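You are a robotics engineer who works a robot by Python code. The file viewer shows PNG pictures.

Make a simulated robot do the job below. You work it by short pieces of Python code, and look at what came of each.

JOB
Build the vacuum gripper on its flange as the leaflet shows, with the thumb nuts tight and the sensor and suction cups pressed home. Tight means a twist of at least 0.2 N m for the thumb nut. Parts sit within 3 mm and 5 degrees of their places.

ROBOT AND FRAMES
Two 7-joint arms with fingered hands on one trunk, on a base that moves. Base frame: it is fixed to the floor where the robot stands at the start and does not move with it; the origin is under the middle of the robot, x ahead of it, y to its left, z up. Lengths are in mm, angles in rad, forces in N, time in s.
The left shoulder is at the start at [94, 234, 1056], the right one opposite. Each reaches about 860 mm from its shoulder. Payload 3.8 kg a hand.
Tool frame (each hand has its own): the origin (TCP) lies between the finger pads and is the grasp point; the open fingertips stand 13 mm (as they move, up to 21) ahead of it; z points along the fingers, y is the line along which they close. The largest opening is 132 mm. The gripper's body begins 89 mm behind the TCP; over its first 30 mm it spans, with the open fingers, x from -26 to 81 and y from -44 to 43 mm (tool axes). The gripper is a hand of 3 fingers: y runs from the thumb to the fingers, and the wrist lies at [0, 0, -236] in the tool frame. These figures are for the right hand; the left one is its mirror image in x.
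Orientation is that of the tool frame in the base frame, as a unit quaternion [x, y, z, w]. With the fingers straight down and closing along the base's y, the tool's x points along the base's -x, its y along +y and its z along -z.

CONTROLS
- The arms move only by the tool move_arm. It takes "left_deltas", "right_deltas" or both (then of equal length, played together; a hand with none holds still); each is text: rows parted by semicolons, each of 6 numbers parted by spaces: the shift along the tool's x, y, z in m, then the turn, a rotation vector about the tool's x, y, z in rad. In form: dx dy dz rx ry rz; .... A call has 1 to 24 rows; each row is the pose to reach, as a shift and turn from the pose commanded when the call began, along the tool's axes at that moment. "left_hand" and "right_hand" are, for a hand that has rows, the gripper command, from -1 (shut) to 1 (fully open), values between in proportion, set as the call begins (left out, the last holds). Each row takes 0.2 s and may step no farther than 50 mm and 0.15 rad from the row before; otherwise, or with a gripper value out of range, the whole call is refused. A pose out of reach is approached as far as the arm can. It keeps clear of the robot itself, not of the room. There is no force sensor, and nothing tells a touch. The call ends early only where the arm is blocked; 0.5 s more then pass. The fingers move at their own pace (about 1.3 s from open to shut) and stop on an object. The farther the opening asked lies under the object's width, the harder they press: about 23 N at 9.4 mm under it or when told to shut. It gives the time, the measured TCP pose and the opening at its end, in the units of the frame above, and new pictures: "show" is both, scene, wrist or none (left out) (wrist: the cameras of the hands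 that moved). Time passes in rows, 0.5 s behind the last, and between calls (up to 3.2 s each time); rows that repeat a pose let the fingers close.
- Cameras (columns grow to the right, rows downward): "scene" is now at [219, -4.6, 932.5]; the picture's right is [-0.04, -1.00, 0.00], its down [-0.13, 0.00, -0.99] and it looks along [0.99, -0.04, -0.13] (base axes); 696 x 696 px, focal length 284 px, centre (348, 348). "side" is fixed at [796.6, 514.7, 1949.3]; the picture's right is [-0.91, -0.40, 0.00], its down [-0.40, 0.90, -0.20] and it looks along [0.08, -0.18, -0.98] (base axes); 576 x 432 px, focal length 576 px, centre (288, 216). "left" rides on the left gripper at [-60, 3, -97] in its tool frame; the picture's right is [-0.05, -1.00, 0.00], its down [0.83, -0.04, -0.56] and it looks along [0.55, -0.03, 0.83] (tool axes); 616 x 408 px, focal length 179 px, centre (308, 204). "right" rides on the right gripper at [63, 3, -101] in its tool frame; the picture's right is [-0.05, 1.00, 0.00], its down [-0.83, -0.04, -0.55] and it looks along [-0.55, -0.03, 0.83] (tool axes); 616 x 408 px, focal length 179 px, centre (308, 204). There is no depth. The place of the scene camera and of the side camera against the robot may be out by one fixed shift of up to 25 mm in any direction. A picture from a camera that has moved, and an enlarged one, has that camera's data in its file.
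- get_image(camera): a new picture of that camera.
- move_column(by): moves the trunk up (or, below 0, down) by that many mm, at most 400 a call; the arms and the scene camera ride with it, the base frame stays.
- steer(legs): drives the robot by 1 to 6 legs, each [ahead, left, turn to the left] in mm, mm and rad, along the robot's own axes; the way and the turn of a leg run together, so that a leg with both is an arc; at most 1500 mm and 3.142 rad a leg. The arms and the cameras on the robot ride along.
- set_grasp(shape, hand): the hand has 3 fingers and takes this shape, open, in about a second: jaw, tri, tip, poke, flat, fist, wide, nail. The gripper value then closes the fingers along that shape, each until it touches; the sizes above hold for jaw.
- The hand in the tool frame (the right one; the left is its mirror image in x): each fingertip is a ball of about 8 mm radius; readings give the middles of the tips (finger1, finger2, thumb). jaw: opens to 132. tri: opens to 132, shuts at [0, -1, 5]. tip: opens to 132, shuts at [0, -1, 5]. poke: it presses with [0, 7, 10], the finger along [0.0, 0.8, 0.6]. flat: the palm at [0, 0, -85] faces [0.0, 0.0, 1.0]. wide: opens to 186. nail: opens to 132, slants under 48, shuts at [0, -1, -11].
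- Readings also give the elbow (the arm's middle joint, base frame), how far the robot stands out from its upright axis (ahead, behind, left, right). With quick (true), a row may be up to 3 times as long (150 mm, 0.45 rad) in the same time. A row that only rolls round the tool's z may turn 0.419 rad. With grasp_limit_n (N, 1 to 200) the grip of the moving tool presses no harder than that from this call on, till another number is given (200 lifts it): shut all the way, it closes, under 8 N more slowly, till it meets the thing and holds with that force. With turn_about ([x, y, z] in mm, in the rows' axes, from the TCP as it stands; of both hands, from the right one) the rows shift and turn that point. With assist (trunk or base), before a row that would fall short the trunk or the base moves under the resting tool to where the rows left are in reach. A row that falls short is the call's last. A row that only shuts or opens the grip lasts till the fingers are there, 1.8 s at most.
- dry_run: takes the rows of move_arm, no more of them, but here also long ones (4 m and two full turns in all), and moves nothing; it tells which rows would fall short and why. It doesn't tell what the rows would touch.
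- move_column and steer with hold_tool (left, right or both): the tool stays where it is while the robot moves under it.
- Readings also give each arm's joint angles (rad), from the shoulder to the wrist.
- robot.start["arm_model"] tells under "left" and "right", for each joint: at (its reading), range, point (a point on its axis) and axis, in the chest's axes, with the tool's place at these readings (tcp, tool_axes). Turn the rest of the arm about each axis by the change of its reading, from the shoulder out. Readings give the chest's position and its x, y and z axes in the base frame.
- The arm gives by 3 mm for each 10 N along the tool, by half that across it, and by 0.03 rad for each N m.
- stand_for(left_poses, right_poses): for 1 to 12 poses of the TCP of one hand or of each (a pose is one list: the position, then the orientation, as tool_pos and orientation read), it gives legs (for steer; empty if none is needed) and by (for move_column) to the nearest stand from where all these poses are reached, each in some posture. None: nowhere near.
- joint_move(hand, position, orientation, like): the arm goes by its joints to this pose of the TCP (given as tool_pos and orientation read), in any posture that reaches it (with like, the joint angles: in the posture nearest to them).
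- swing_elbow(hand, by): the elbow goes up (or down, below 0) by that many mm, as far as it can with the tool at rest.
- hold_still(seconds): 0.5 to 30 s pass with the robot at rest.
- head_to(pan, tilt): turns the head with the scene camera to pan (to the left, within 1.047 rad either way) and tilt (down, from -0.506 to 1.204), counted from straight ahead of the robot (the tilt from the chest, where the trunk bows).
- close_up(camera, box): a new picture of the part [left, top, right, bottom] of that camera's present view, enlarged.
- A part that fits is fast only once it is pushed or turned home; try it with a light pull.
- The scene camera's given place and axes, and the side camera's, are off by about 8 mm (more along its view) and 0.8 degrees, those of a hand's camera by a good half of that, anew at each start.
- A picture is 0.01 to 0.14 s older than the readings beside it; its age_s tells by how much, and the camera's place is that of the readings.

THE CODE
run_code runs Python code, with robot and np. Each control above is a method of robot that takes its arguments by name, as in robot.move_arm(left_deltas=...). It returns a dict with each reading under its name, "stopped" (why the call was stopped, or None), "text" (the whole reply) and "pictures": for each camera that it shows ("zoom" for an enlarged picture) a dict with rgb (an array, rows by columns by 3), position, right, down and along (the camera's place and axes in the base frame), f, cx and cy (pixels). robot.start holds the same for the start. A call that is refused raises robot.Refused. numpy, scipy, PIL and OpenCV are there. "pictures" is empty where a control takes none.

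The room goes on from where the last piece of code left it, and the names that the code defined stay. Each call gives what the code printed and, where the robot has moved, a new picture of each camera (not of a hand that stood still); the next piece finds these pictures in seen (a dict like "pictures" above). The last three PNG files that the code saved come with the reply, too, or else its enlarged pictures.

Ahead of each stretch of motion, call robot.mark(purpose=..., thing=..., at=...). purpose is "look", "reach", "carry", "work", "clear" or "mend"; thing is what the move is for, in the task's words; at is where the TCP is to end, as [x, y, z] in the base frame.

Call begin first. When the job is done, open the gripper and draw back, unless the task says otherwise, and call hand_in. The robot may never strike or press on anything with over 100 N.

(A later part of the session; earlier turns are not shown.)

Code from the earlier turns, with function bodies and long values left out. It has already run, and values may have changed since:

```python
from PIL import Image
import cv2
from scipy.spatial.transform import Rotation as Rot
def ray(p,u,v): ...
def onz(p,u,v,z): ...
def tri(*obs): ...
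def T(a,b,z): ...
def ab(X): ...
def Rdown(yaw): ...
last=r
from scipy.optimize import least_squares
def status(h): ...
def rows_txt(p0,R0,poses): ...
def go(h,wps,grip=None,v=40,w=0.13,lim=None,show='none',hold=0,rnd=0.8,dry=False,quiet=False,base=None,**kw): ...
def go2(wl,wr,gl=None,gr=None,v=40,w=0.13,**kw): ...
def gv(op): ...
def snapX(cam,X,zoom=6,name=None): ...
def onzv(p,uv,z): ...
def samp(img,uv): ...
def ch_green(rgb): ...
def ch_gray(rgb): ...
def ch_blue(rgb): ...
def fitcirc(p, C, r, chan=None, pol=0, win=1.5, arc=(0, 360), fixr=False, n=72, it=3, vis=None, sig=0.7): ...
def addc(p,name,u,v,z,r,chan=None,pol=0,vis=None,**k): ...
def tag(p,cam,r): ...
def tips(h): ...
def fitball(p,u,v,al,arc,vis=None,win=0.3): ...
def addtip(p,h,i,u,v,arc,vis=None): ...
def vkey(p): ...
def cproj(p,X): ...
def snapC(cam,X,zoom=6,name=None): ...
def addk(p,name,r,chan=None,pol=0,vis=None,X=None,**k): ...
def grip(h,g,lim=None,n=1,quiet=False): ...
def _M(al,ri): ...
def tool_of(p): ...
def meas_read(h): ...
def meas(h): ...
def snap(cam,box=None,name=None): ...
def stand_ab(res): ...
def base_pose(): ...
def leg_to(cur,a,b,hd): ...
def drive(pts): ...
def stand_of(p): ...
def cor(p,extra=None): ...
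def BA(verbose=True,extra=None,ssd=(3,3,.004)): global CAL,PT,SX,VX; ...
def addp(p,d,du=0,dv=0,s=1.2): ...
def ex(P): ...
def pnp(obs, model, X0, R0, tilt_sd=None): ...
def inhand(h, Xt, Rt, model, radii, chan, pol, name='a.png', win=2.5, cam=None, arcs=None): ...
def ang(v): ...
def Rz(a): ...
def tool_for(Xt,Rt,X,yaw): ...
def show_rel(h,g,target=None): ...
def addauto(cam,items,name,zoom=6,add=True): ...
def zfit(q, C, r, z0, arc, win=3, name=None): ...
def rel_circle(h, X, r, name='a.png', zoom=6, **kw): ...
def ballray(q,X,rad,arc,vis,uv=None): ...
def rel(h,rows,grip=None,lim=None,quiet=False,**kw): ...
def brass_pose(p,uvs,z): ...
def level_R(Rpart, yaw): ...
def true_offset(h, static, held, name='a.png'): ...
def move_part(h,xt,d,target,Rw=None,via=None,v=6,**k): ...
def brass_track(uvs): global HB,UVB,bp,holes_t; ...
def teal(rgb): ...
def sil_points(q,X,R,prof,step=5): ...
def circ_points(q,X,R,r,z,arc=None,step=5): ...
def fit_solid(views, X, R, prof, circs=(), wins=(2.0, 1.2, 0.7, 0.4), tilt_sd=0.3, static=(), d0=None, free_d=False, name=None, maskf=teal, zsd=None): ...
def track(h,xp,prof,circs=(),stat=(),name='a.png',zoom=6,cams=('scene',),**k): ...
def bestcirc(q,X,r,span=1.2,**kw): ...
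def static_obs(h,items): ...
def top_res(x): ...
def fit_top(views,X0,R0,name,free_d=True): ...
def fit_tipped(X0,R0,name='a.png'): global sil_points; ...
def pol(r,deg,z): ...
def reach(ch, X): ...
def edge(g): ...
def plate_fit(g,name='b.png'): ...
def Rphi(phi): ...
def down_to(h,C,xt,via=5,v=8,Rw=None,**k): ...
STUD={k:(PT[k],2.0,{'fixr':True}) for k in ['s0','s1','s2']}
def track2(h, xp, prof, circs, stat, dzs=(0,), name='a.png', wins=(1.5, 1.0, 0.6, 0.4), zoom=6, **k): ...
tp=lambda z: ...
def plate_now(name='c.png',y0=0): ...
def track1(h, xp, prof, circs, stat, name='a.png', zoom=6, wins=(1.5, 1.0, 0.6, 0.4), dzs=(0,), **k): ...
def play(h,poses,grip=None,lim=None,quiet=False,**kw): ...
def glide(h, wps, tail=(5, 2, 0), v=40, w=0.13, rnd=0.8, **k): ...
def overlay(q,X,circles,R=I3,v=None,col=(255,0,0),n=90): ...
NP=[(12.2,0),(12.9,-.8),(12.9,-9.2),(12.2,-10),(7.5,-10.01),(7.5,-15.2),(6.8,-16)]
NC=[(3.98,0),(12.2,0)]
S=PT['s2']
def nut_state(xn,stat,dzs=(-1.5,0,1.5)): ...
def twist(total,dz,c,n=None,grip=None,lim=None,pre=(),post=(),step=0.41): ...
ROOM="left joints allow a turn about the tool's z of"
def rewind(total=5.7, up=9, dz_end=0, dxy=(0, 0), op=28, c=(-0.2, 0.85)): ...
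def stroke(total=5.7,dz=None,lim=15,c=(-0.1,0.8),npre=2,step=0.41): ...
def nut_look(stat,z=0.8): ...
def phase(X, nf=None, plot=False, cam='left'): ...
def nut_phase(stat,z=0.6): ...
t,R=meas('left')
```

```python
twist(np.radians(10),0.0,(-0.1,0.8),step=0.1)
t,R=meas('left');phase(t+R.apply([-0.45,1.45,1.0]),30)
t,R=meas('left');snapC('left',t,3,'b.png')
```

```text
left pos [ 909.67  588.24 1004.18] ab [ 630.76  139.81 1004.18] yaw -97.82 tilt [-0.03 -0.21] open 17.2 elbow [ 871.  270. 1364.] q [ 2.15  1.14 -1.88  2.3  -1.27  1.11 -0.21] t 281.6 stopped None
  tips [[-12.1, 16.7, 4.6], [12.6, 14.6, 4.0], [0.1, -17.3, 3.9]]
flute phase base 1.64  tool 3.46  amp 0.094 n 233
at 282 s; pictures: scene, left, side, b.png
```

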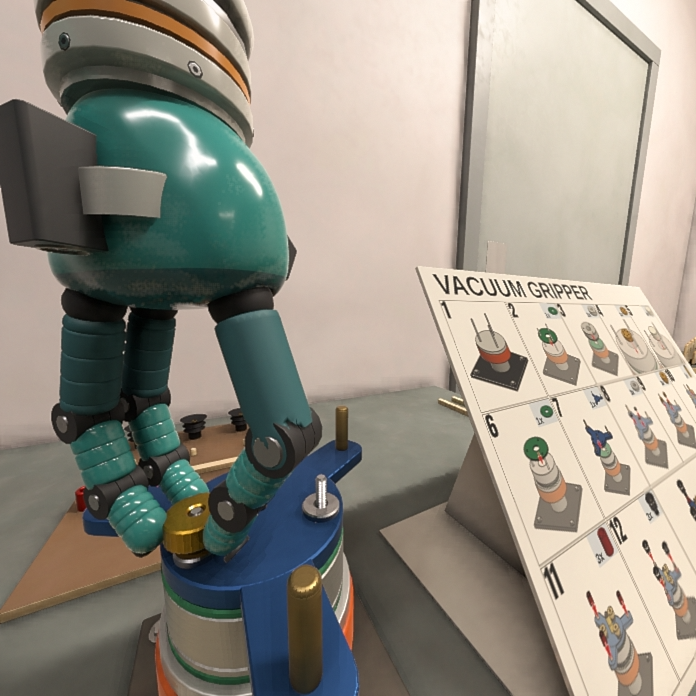

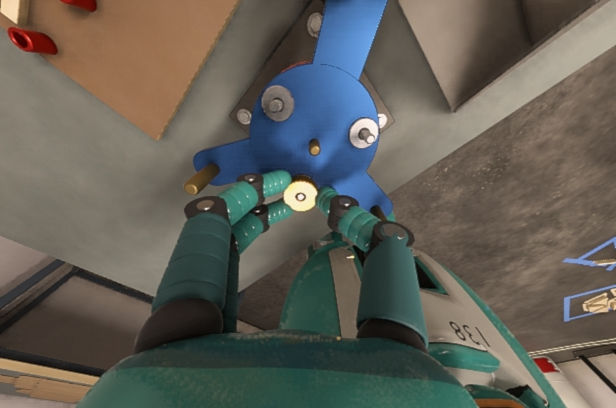

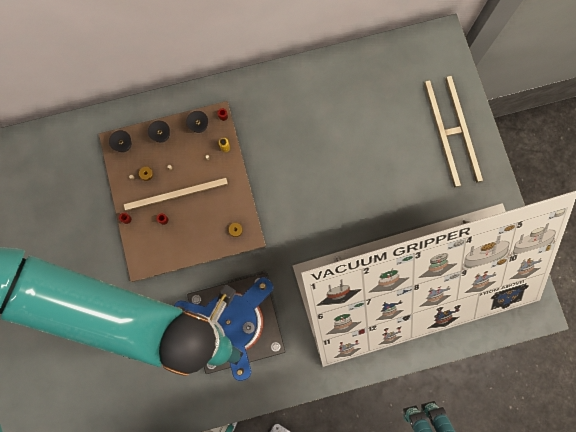

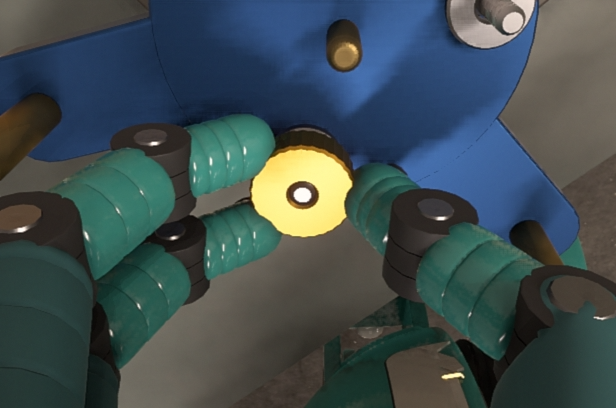

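```python
def ph_here(z=1.0):
    t,R=meas('left');q=cor(snapC('left',t,6));C,rr,e=bestcirc(q,t+R.apply([-0.5,1.3,z]),12.2,win=0.8);print('  nut in tool',R.inv().apply(C-t),round(rr,2),round(e,2));return phase(C,30)
ph_here()
twist(np.radians(10),0.0,(-0.1,0.8),step=0.1)
ph_here()
t,R=meas('left');snapC('left',t,3,'b.png')
```

```text
nut in tool [-1.61  1.49  1.  ] 12.19 0.07
flute phase base 1.59  tool 3.41  amp 0.092 n 233
left pos [ 911.28  589.97 1005.17] ab [ 633.09  139.46 1005.17] yaw -107.34 tilt [ 0.05 -0.04] open 16.8 elbow [ 870.  270. 1362.] q [ 2.14  1.13 -1.87  2.3  -1.27  1.11 -0.38] t 282.4 stopped None
  tips [[-12.1, 16.7, 4.6], [12.6, 14.6, 4.0], [0.1, -17.3, 3.9]]
  nut in tool [-1.82  1.29  1.  ] 12.19 0.07
flute phase base 6.08  tool 5.42  amp 0.091 n 229
at 282 s; pictures: scene, left, side, b.png
```

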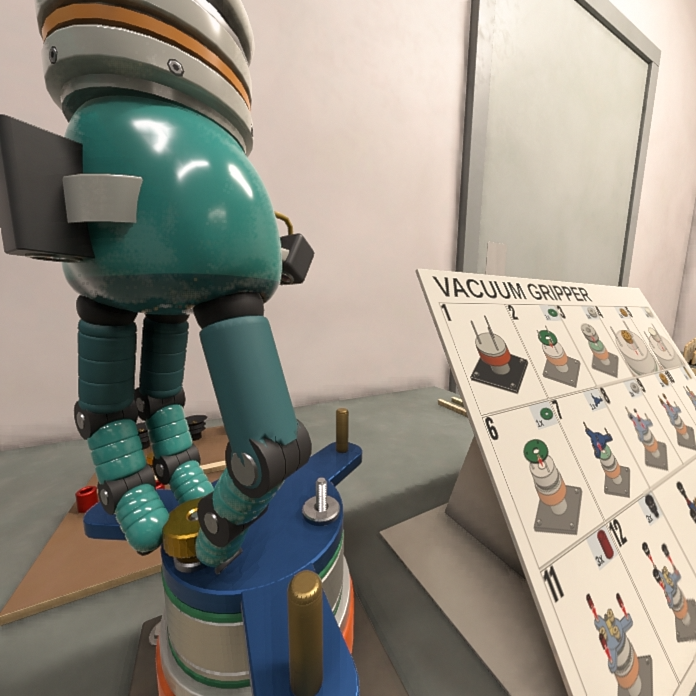

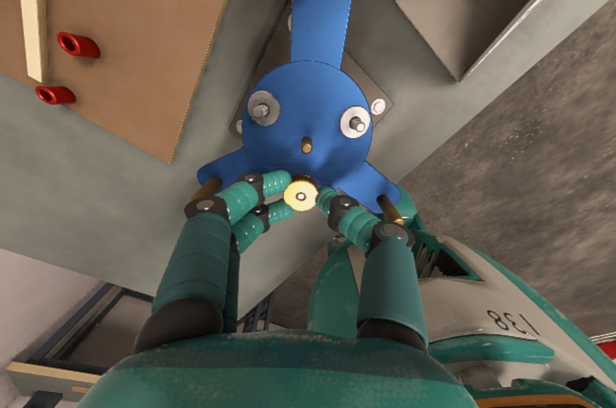

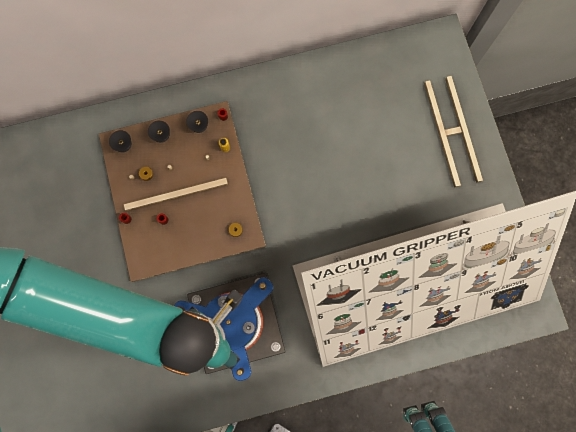

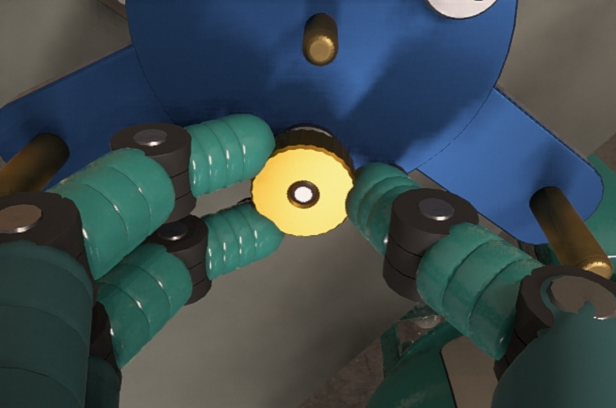

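```python
ph0=6.08;log=[]
for i in range(5):
    t,R0=meas('left');twist(np.radians(10.5),0.0,(-0.8,1.0),step=0.1);t,R=meas('left')
    ph1=ph_here();adv=(ph0-ph1+1)%12-1;ph0=ph1;log.append(adv);print('>> nut advanced %.1f'%adv)
    if adv<1.5: break
t,R=meas('left');snapC('left',t,3,'b.png')
```

```text
left pos [ 910.11  587.99 1005.09] ab [ 630.95  140.28 1005.09] yaw -118.28 tilt [ 0.08 -0.26] open 17.3 elbow [ 872.  270. 1359.] q [ 2.12  1.14 -1.85  2.3  -1.28  1.13 -0.56] t 283.2 stopped None
  tips [[-12.1, 16.7, 4.6], [12.6, 14.6, 4.0], [0.1, -17.3, 3.9]]
  nut in tool [-1.8   1.34  1.  ] 12.18 0.06
flute phase base 7.93  tool 6.21  amp 0.086 n 219
>> nut advanced 10.2
left pos [ 911.79  587.87 1003.84] ab [ 632.18  141.42 1003.84] yaw -128.54 tilt [-0.09 -0.25] open 17.5 elbow [ 878.  272. 1354.] q [ 2.09  1.15 -1.82  2.3  -1.29  1.14 -0.73] t 283.9 stopped None
  tips [[-12.1, 16.7, 4.6], [12.6, 14.6, 4.0], [0.1, -17.3, 3.9]]
  nut in tool [-1.89  1.45  1.01] 12.18 0.07
flute phase base 10.59  tool 7.14  amp 0.091 n 212
>> nut advanced 9.3
left pos [ 911.58  588.83 1003.35] ab [ 632.62  140.54 1003.35] yaw -139.18 tilt [ 0.03 -0.09] open 17.5 elbow [ 871.  273. 1357.] q [ 2.08  1.14 -1.82  2.3  -1.28  1.15 -0.92] t 284.7 stopped None
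  tips [[-12.1, 16.7, 4.6], [12.6, 14.6, 4.0], [0.1, -17.3, 3.9]]
  nut in tool [-1.81  1.4   1.  ] 12.16 0.06
flute phase base 1.14  tool 8.32  amp 0.092 n 211
>> nut advanced 9.5
left pos [ 912.53  587.91 1004.11] ab [ 632.79  141.85 1004.11] yaw -149.31 tilt [-0.29 -0.24] open 17.1 elbow [ 873.  276. 1351.] q [ 2.06  1.16 -1.79  2.3  -1.3   1.16 -1.09] t 285.4 stopped None
  tips [[-12.1, 16.7, 4.6], [12.6, 14.6, 4.0], [0.1, -17.3, 3.9]]
  nut in tool [-2.07  1.42  1.01] 12.16 0.1
flute phase base 4.58  tool 9.89  amp 0.095 n 209
>> nut advanced 8.6
left pos [ 912.01  588.42 1003.47] ab [ 632.7   141.12 1003.47] yaw -160.08 tilt [-0.   -0.33] open 17.1 elbow [ 877.  278. 1347.] q [ 2.04  1.16 -1.77  2.3  -1.3   1.18 -1.27] t 286.1 stopped None
  tips [[-12.1, 16.7, 4.6], [12.6, 14.6, 4.0], [0.1, -17.3, 3.9]]
  nut in tool [-2.07  1.46  1.  ] 12.19 0.08
flute phase base 6.78  tool 10.87  amp 0.095 n 211
>> nut advanced 9.8
at 286 s; pictures: scene, left, side, b.png
```

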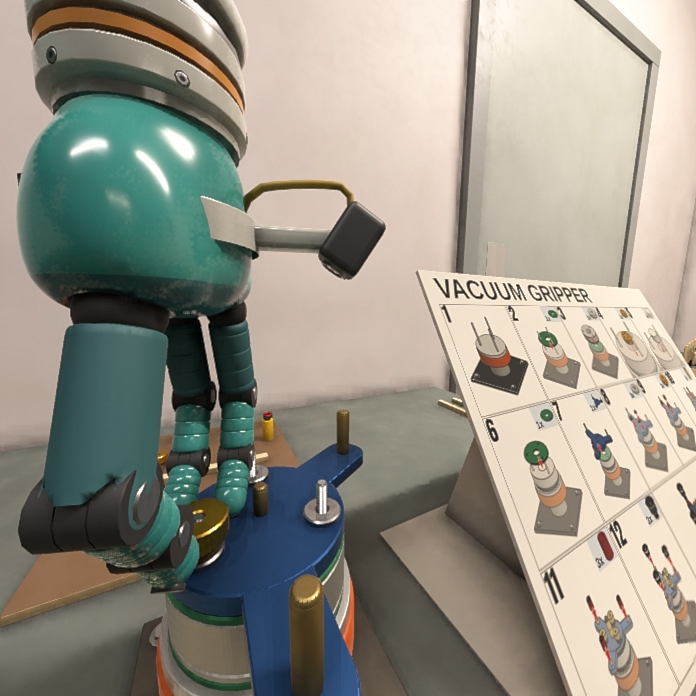

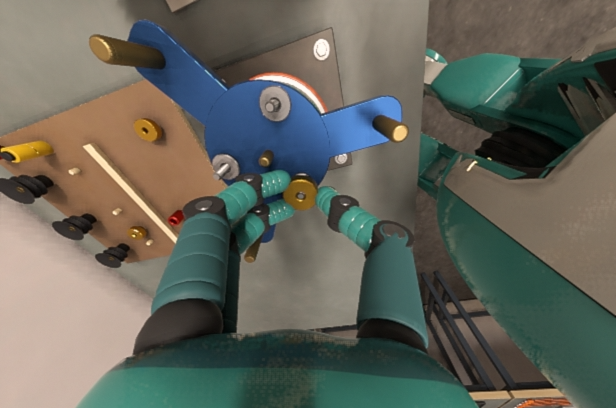

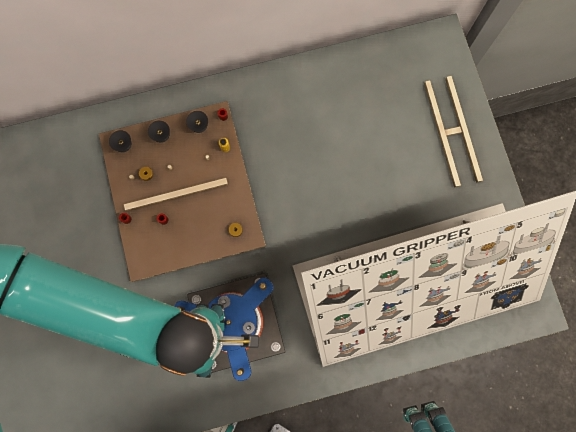

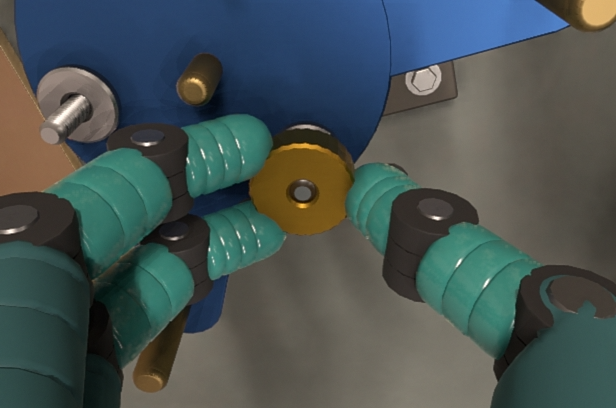

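```python
def tighten(step_deg,ph0,c=(-1.5,1.3)):
    t,R0=meas('left');twist(np.radians(step_deg),0.0,c,step=0.2);t,R=meas('left')
    dy=-np.degrees((R*R0.inv()).as_rotvec()[2]);ph1=ph_here();lag=(dy-(ph0-ph1)+1)%12-1
    print('>> hand %.1f lag(mod 12) %.1f'%(dy,lag));return ph1,lag
ph0,lag=tighten(30,ph0)
t,R=meas('left');snapC('left',t,3,'b.png')
```

```text
left pos [ 916.31  586.83 1002.99] ab [ 635.07  145.05 1002.99] yaw 170.10 tilt [ 0.15 -0.22] open 16.4 elbow [ 878.  286. 1341.] q [ 2.01  1.17 -1.73  2.3  -1.31  1.21 -1.79] t 287.0 stopped None
  tips [[-11.9, 19.3, 5.1], [12.4, 10.9, 2.9], [0.0, -16.4, 4.2]]
  nut in tool [-1.92  3.06  1.  ] 11.81 0.19
flute phase base 2.44  tool 0.34  amp 0.058 n 93
>> hand 29.8 lag(mod 12) 1.5
at 287 s; pictures: scene, left, side, b.png
```

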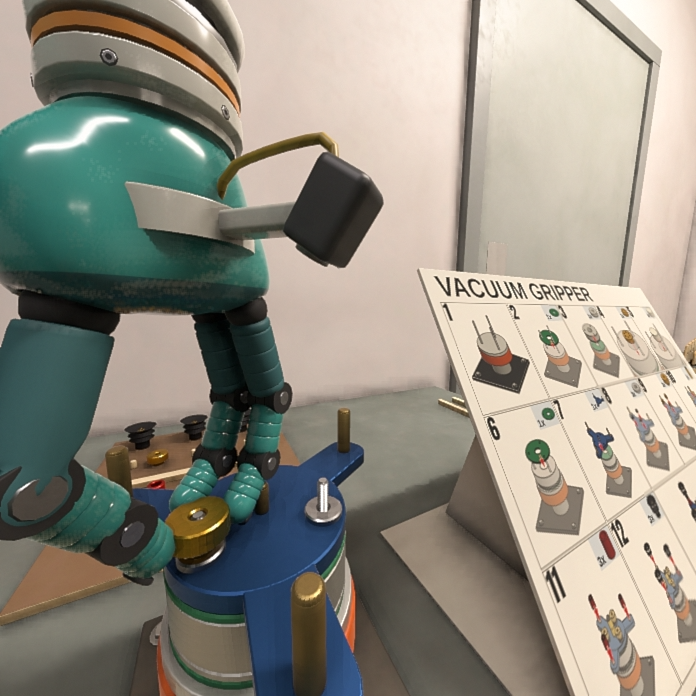

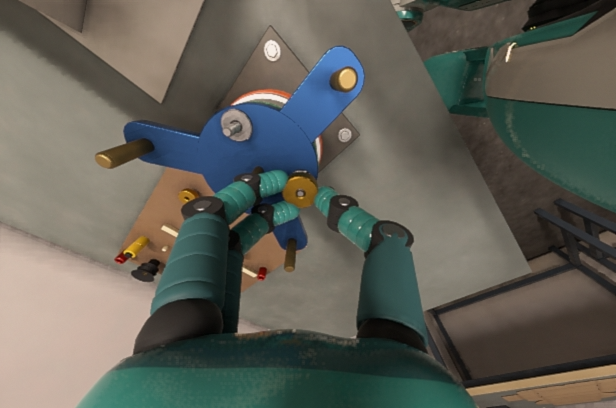

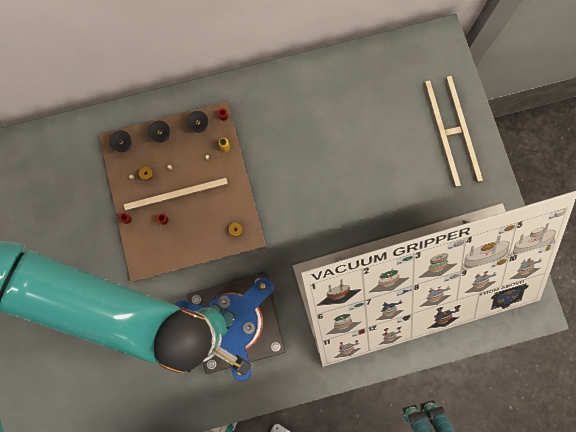

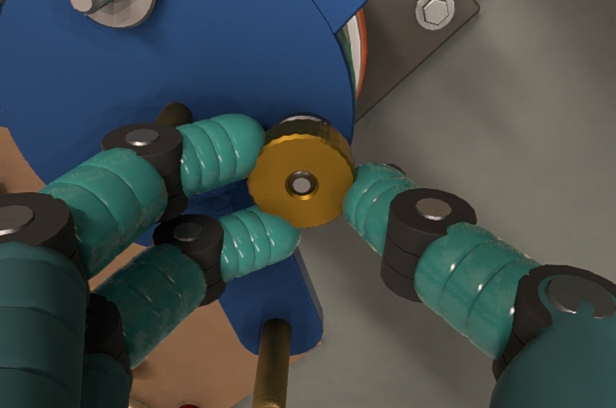

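```python
t,R=meas('left');q=cor(snapC('left',t,6));C,rr,e=bestcirc(q,t+R.apply([-4,1.3,0.5]),12.2,win=1.0);print('  nut in tool',R.inv().apply(C-t),round(rr,2),round(e,2));phA=phase(C,30)
pA=snap('left');sA=snap('scene');qA=np.array(last['left_joint angles'])
robot.mark(purpose='clear',thing='thumb nut',at=[float(x) for x in t+[0,0,10]])
rel('left',[[0,0,-2],[0,0,-6],[0,0,-10]],grip=gv(28))
pB=snap('left');qB=np.array(last['left_joint angles']);print(qB-qA)
t,R=meas('left');q=cor(snapC('left',t,6));C,rr,e=bestcirc(q,S+[0,0,0],12.2,span=2,win=1.0);print('  nut in tool',R.inv().apply(C-t),round(rr,2),round(e,2));phB=phase(C,30)
def relrot(pA,pB,rows=(0,408),cols=(440,616)):
    g=lambda p:cv2.cvtColor(p['rgb'],cv2.COLOR_RGB2GRAY)
    m=np.zeros((408,616),np.uint8);m[0:330,0:100]=1;m[0:330,450:616]=1;m[0:20,:]=1
    a=cv2.goodFeaturesToTrack(g(pA),300,0.01,5,mask=m);b,st,err=cv2.calcOpticalFlowPyrLK(g(pA),g(pB),a,None,winSize=(15,15),maxLevel=3);k=st.ravel()>0;a=a[k,0];b=b[k,0]
    dirs=lambda u:(lambda d:d/np.linalg.norm(d,axis=1)[:,None])(np.c_[(u[:,0]-308)/179,(u[:,1]-204)/179,np.ones(len(u))])
    return a,b,dirs(a),dirs(b)
Image.fromarray(np.vstack([pA['rgb'],pB['rgb']])).save('c.png')
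snapC('scene',S+[0,0,-10],5,'b.png')
```

```text
nut in tool [-4.57  1.73  0.5 ] 12.3 0.06
flute phase base 10.50  tool 8.40  amp 0.079 n 215
left pos [ 911.2   586.13 1013.44] ab [ 630.64  142.42 1013.44] yaw 169.50 tilt [-0.27 -0.14] open 26.3 elbow [ 880.  278. 1344.] q [ 2.04  1.17 -1.73  2.29 -1.27  1.21 -1.82] t 288.1 stopped None
  tips [[-12.3, 22.5, 5.4], [12.4, 17.8, 4.4], [-0.4, -21.9, 4.0]]
[ 0.03 -0.   -0.   -0.01  0.04  0.   -0.03]
  nut in tool [-1.78  0.41 10.19] 12.58 0.07
flute phase base 10.81  tool 9.31  amp 0.083 n 360
at 288 s; pictures: scene, left, side, c.png, b.png
```

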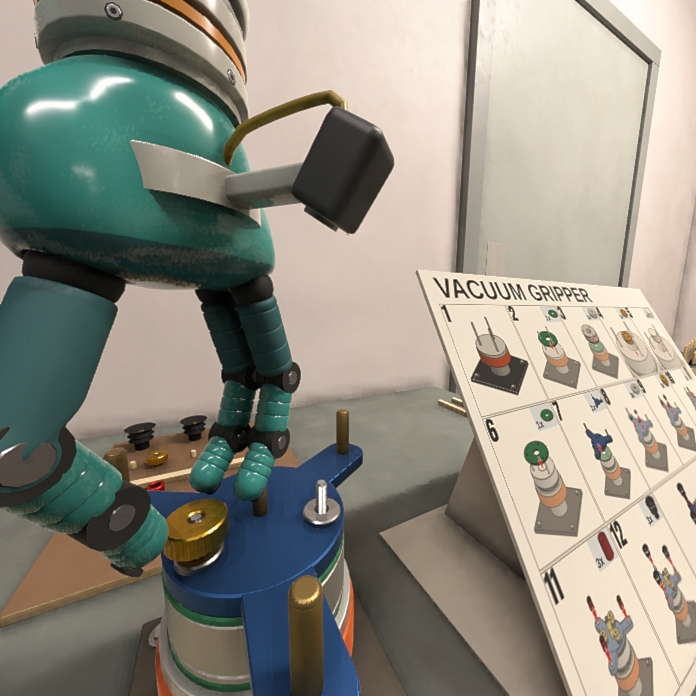

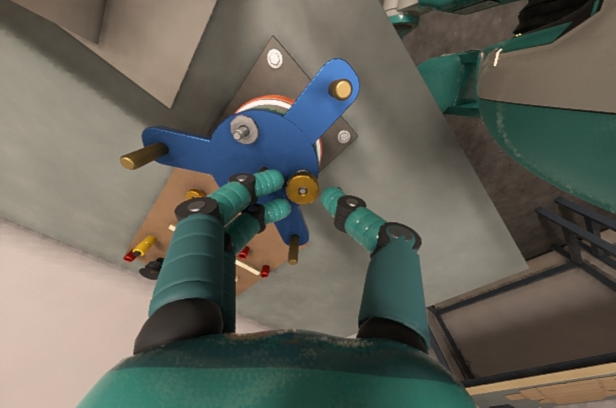

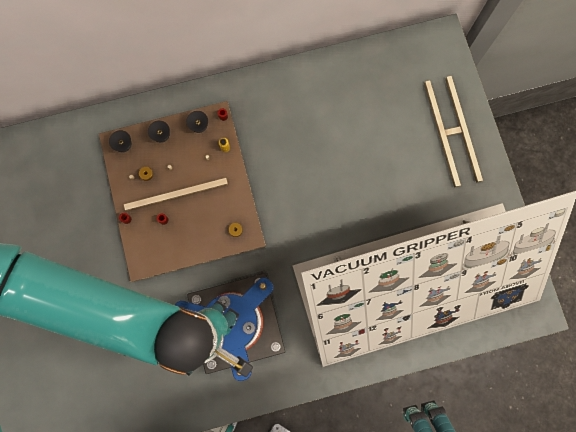

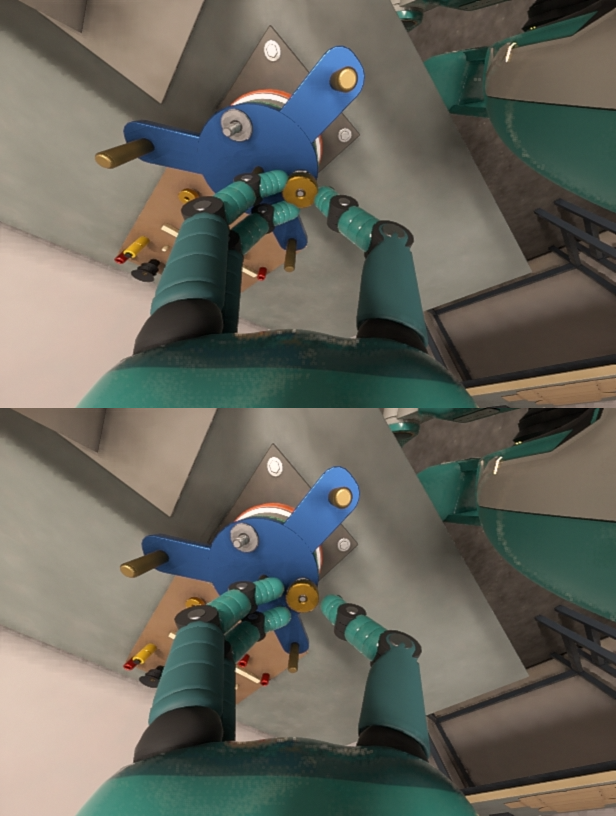

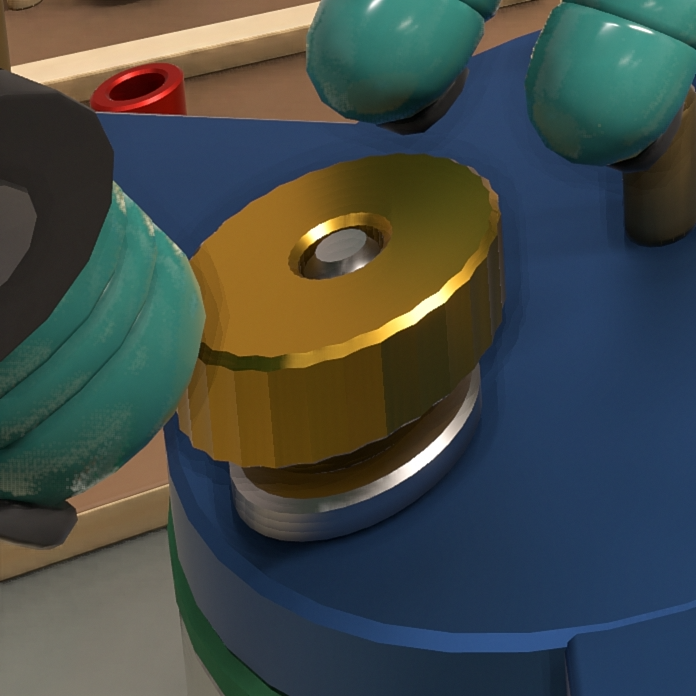

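```python
def springback(pA,pB,verbose=True):
    qA_,qB_=cor(pA),cor(pB);g=lambda p:cv2.cvtColor(p['rgb'],cv2.COLOR_RGB2GRAY)
    m=np.ones((408,616),np.uint8);m[150:408,110:490]=0;m[330:,60:520]=0
    a=cv2.goodFeaturesToTrack(g(pA),400,0.004,5,mask=m);b,st,err=cv2.calcOpticalFlowPyrLK(g(pA),g(pB),a,None,winSize=(13,13),maxLevel=3)
    a2,st2,_=cv2.calcOpticalFlowPyrLK(g(pB),g(pA),b,None,winSize=(13,13),maxLevel=3);k=(st.ravel()>0)&(np.linalg.norm((a2-a)[:,0],axis=1)<0.15);a=a[k,0];b=b[k,0]
    dA=np.array([ray(qA_,*u)[1] for u in a]);dB=np.array([ray(qB_,*u)[1] for u in b]);T0=qB_['position']-qA_['position']
    def f(x):
        d2=Rot.from_rotvec(x[:3]).apply(dB);Tt=T0+x[3:];n=np.cross(dA,Tt);s=np.linalg.norm(n,axis=1);n/=s[:,None]
        return np.r_[(n*d2).sum(1)*179/0.12,x[3:]/1.0]
    so=least_squares(f,np.zeros(6),loss='cauchy',x_scale=[1e-3]*3+[1]*3);sd=np.sqrt(np.diag(np.linalg.inv(so.jac.T@so.jac)))
    RA=tool_of(pA)[1];RB=Rot.from_rotvec(so.x[:3])*tool_of(pB)[1];dy=np.degrees((RB*RA.inv()).as_rotvec())
    print('n',len(a),'rot deg',dy,'sd',np.degrees(sd[:3]),'dT',so.x[3:],'T',T0,'med res',np.median(abs(so.fun)),'-> torque %.2f Nm'%(-np.radians(dy[2])/0.03));return dy
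springback(pA,pB)
```

```text
n 151 rot deg [ 0.05  0.34 -0.58] sd [0.03 0.04 0.02] dT [0.69 0.07 0.15] T [-4.15 -0.13 10.97] med res 1.064962493785981 -> torque 0.34 Nm
at 288 s; pictures: none, as the robot has not moved
```

```python
def Ry(d): return Rdown(np.radians(d))
N=PT['n3'].copy();Rw=Ry(-55);tg=np.r_[N[:2],886]
robot.mark(purpose='reach',thing='thumb nut',at=[float(x) for x in tg])
glide('left',[(T(630,150,1058),Ry(-172)),(T(590,270,1050),Ry(-118)),(T(562,322,975),Ry(-72)),(tg+[0,0,50],Rw),(tg+[0,0,16],Rw)],tail=(3,0),v=40,w=0.27,grip=gv(38),lim=15,quick=True)
def nut_pick(N):
    t,R=meas('left');q=cor(snapC('left',N,6));C,rr,e=bestcirc(q,N,12.2,span=2,win=1.2,chan=ch_gray,pol=-1);print(ab(C),rr,e,R.inv().apply(C-t))
    return rel_circle('left',C,12.2,chan=ch_gray,pol=-1,win=0.8)
X=nut_pick(N)
```

```text
left pos [970.39 400.91 903.8 ] ab [561.66 324.21 903.8 ] yaw -55.15 tilt [0.4  0.07] open 38.1 elbow [ 814.  288. 1293.] q [ 1.89  0.95 -2.06  1.57 -1.18  1.   -0.09] t 291.7 stopped None
  err [0.8  2.06 1.8 ] [ 0.07 -0.4  -0.15]
[560.37 324.9  884.85] 12.253431011207997 0.06119826325963551 [-0.71 -1.36 18.94]
rel: tool [-1.01 -1.36 18.38] ab [560.35 325.2  885.42] e 0.06
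at 292 s; pictures: scene, left, side, a.png
```

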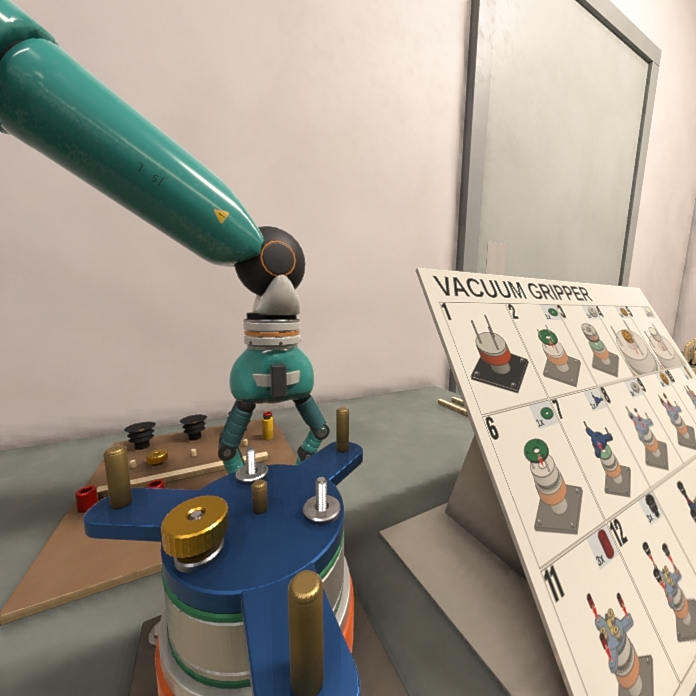

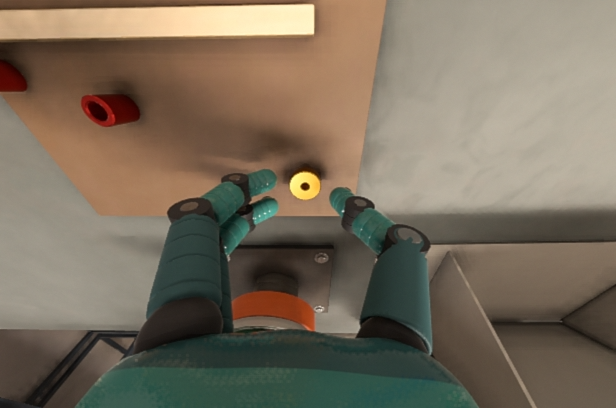

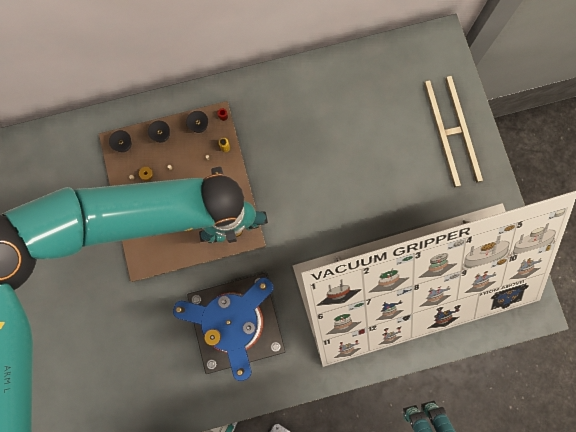

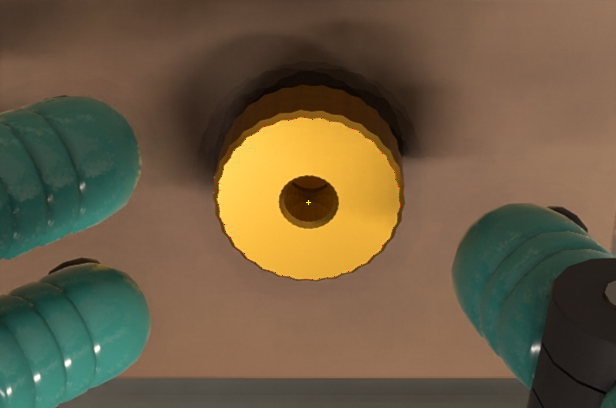

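```python
down_to('left',X,[-0.1,0.8,0.6],via=8,quiet=True)
t,R=meas('left');X=rel_circle('left',t+R.apply([0,0.8,0.6]),12.2,chan=ch_gray,pol=-1,win=2);xt=R.inv().apply(X-t)
rel('left',[[xt[0]+0.1,0,np.clip(xt[2]-0.6,-1,1)]]*4,grip=-1,lim=15)
S=PT['s1']
robot.mark(purpose='carry',thing='thumb nut',at=[float(x) for x in S+[0,0,5]])
rel('left',[[0,0,-z] for z in (4,16,35)],quiet=True)
t,R=meas('left')
X,Rp,d,xn=track1('left',(np.array([-0.2,0.8,0.6]),R.inv()),NP,NC,[],tilt_sd=3)
ps=cor(snap('scene'));pd=cor(snap('side'))
Xc=tri((ps,416.5,268),(pd,293,265));print('leaflet corner',ab(Xc[0]),Xc[1:])
Xb=onz(pd,322,366,862);print('leaflet foot',ab(Xb))
# hand camera housing in picture sA
qs=cor(sA);tA,RA=tool_of(pA);nrm=RA.apply([0,1,0])
for u,v in [(383,200),(345,268),(328,153),(372,180)]:
    o,dr=ray(qs,u,v)
    for yy in (-12,0,15):
        s_=((tA+nrm*yy-o)@nrm)/(dr@nrm);print((u,v),yy,RA.inv().apply(o+s_*dr-tA),end=' ')
    print()
```

```text
rel: tool [-0.45  1.22  0.58] ab [558.84 324.72 885.01] e 0.06
left pos [969.09 398.36 884.62] ab [559.06 325.4  884.62] yaw -55.04 tilt [0.46 0.02] open 17.6 elbow [ 810.  290. 1284.] q [ 1.85  0.93 -2.06  1.55 -1.2   0.97 -0.09] t 294.4 stopped None
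  tips [[-11.3, 16.6, 5.3], [11.7, 15.9, 5.3], [-0.3, -17.3, 4.6]]
solid ab [562.05 325.73 921.76] tilt [0.93 0.57] d [0. 0. 0.] n [220] med 0.036 in 0.96
  in tool [-0.22  1.77 -0.99] n [-0.19  1.46]
leaflet corner [ 474.4   203.47 1127.01] ([7.8, 7.8],)
leaflet foot [469.17  44.33 862.  ]
(383, 200) -12 [ -89.13  -12.   -115.91] (383, 200) 0 [ -85.69    0.   -120.23] (383, 200) 15 [ -81.4    15.   -125.64] 
(345, 268) -12 [ -79.82  -12.   -101.2 ] (345, 268) 0 [ -74.71   -0.   -102.9 ] (345, 268) 15 [ -68.33   15.   -105.01] 
(328, 153) -12 [ -75.15  -12.   -128.27] (328, 153) 0 [ -69.21   -0.   -134.81] (328, 153) 15 [ -61.78   15.   -142.99] 
(372, 180) -12 [ -86.4   -12.   -120.56] (372, 180) 0 [ -82.47   -0.   -125.72] (372, 180) 15 [ -77.56   15.   -132.17]
at 295 s; pictures: scene, left, side, a.png
```

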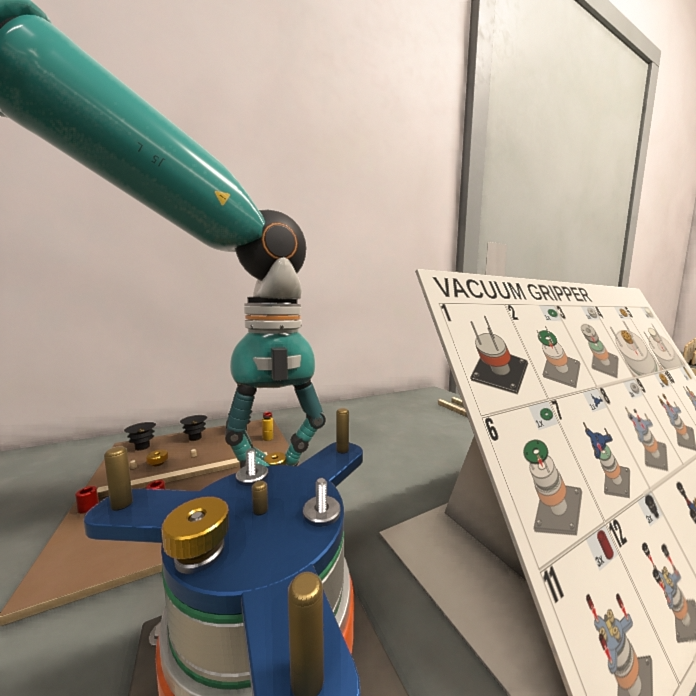

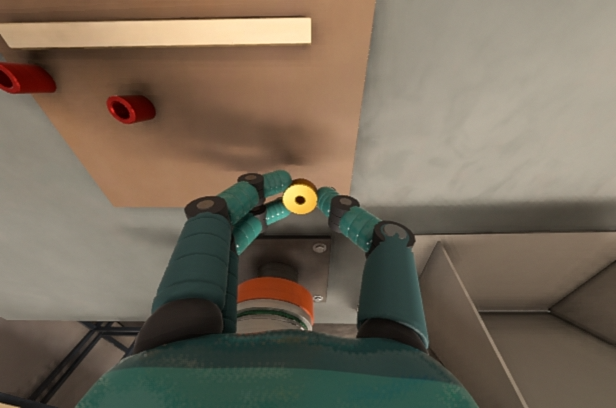

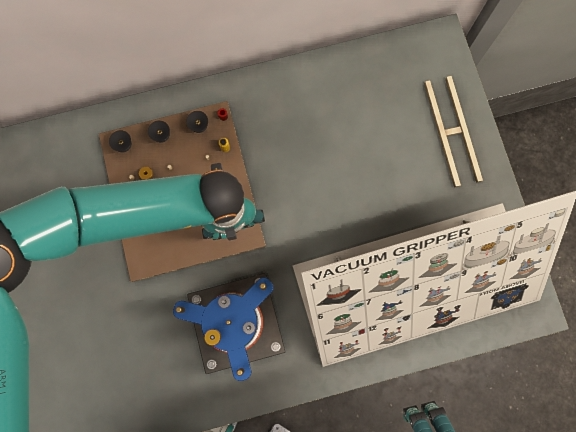

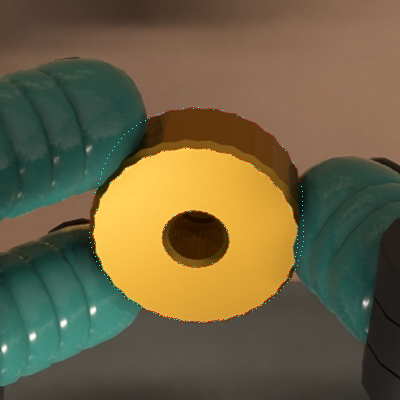

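```python
Rw=Ry(80);tg=S+[0,0,19]-Rw.apply(xn[0])
glide('left',[(T(568,318,1010),Ry(-22)),(T(585,245,1060),Ry(25)),(tg+[0,0,28],Ry(72)),(tg,Rw)],v=38,w=0.24,quick=True)
STN=lambda k:(PT[k]+[0,0,0.0],2.0,{'fixr':True})
xn=(xn[0],xn[1])
X,Rp,d,xn=nut_state(xn,[STUD['s0'],STUD['s2']]);print(last[ROOM])
```

```text
left pos [ 865.76  547.76 1020.27] ab [ 571.19  144.16 1020.27] yaw 80.01 tilt [-0.44 -0.48] open 17.6 elbow [ 805.  191. 1444.] q [ 2.49  0.84 -2.27  2.08 -0.89  0.83  2.6 ] t 299.2 stopped None
  err [-1.55 -1.5  -0.97] [-0.48  0.44  0.01]
  static [1.27 0.15] 0.02
  static [1.39 0.35] 0.02
   -1.5 solid ab [ 571.33  143.16 1021.68] tilt [-1.26  1.09] d [1.27 0.45 0.4 ] n [166, 253] med 0.037 in 0.97
   0 solid ab [ 571.32  143.17 1021.67] tilt [-1.32  1.13] d [1.26 0.45 0.42] n [165, 250] med 0.035 in 0.97
   1.5 solid ab [ 571.31  143.16 1021.67] tilt [-1.33  1.13] d [1.26 0.46 0.43] n [165, 252] med 0.033 in 0.97
best -1.5 in tool [-0.09  1.83 -1.  ]
top [-0.99  0.68 18.45] bottom [-0.91  1.14  2.46] [[-11.3, 16.6, 5.3], [11.7, 15.9, 5.3], [-0.3, -17.3, 4.6]]
[5.934, -0.698]
at 299 s; pictures: scene, left, side, a.png
```

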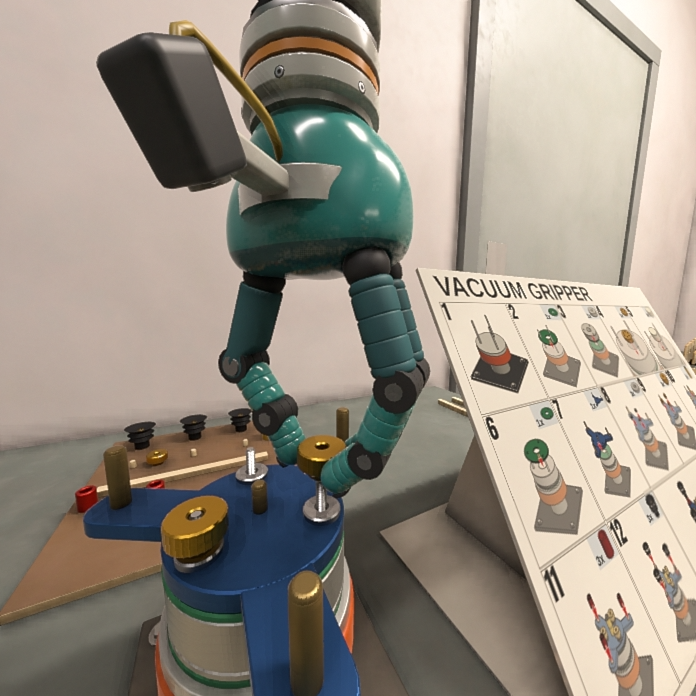

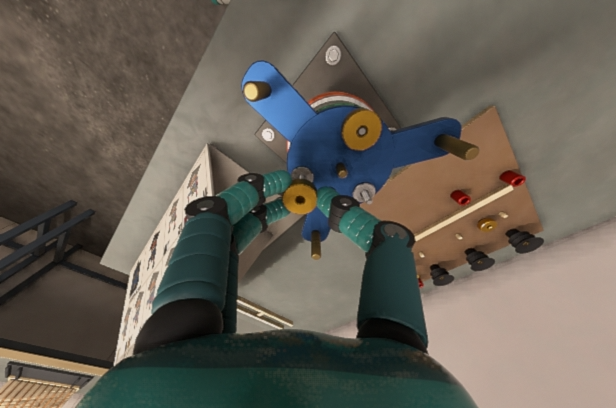

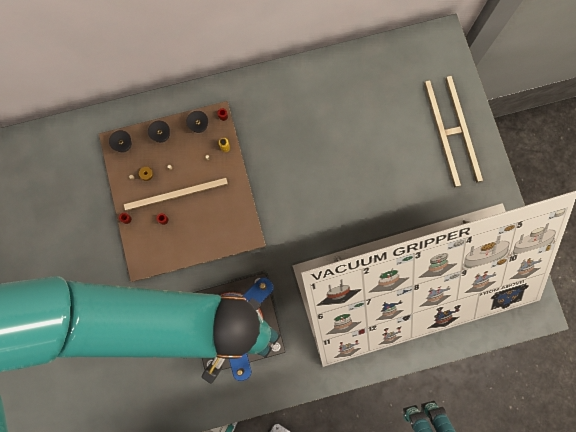

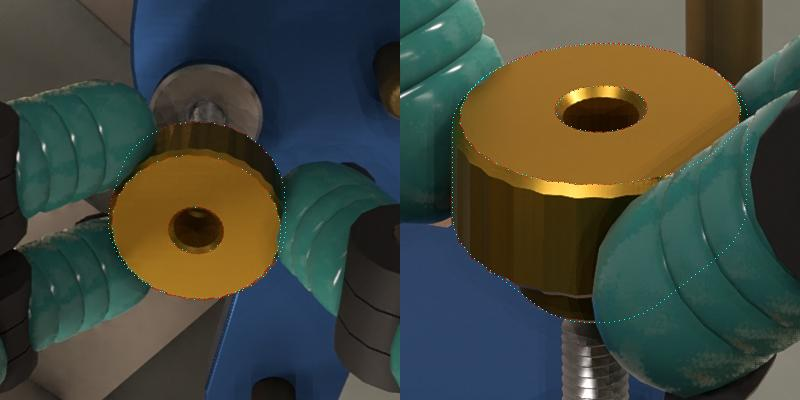

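```python
robot.mark(purpose='work',thing='thumb nut',at=[float(x) for x in S])
xb=xn[0]+xn[1].apply([0,0,-15])
move_part('left',xb,d,S+[0,0,1-2.5],via=4,v=2,quiet=True)
X,Rp,d,xn=nut_state(xn,[STUD['s0'],STUD['s2']])
n=Rp.apply([0,0,1]);bot=X-16*n-S
if bot[2]<-1.5 and np.hypot(*bot[:2])<1.0 and n[2]>0.995:
    xb=xn[0]+xn[1].apply([0,0,-8])
    move_part('left',xb,d,S+[0,0,8-12.8],v=2.6,quiet=True)
    X,Rp,d,xn=nut_state(xn,[STUD['s0'],STUD['s2']],dzs=(-3,-1.5,0))
```

```text
static [ 0.67 -0.19] 0.03
  static [0.58 0.68] 0.02
   -1.5 solid ab [ 572.66  142.45 1017.5 ] tilt [-1.44  1.1 ] d [0.13 1.17 1.83] n [166, 252] med 0.034 in 0.98
   0 solid ab [ 572.66  142.45 1017.5 ] tilt [-1.44  1.09] d [0.13 1.17 1.83] n [166, 251] med 0.036 in 0.97
   1.5 solid ab [ 572.65  142.47 1017.48] tilt [-1.45  1.14] d [0.13 1.16 1.82] n [164, 246] med 0.031 in 0.97
best -1.5 in tool [-0.19  1.86 -1.17]
top [ 0.33 -0.03 14.27] bottom [ 0.46  0.46 -1.72] [[-11.3, 16.6, 5.3], [11.7, 15.9, 5.3], [-0.3, -17.3, 4.6]]
  static [1.85 0.37] 0.04
  static [1.77 1.1 ] 0.02
   -3 solid ab [ 572.32  142.45 1007.5 ] tilt [-0.09 -0.05] d [1.36 1.52 1.46] n [170, 263] med 0.037 in 0.97
   -1.5 solid ab [ 572.31  142.45 1007.49] tilt [-0.09 -0.01] d [1.36 1.52 1.46] n [169, 264] med 0.036 in 0.97
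   0 solid ab [ 572.3   142.46 1007.48] tilt [-0.08 -0.02] d [1.36 1.53 1.47] n [169, 260] med 0.037 in 0.96
best -3 in tool [-0.12  1.44 -1.67]
top [-0.01 -0.03  4.26] bottom [  0.02  -0.03 -11.74] [[-11.3, 16.6, 5.3], [11.7, 15.9, 5.3], [-0.3, -17.3, 4.6]]
at 302 s; pictures: scene, left, side, a.png
```

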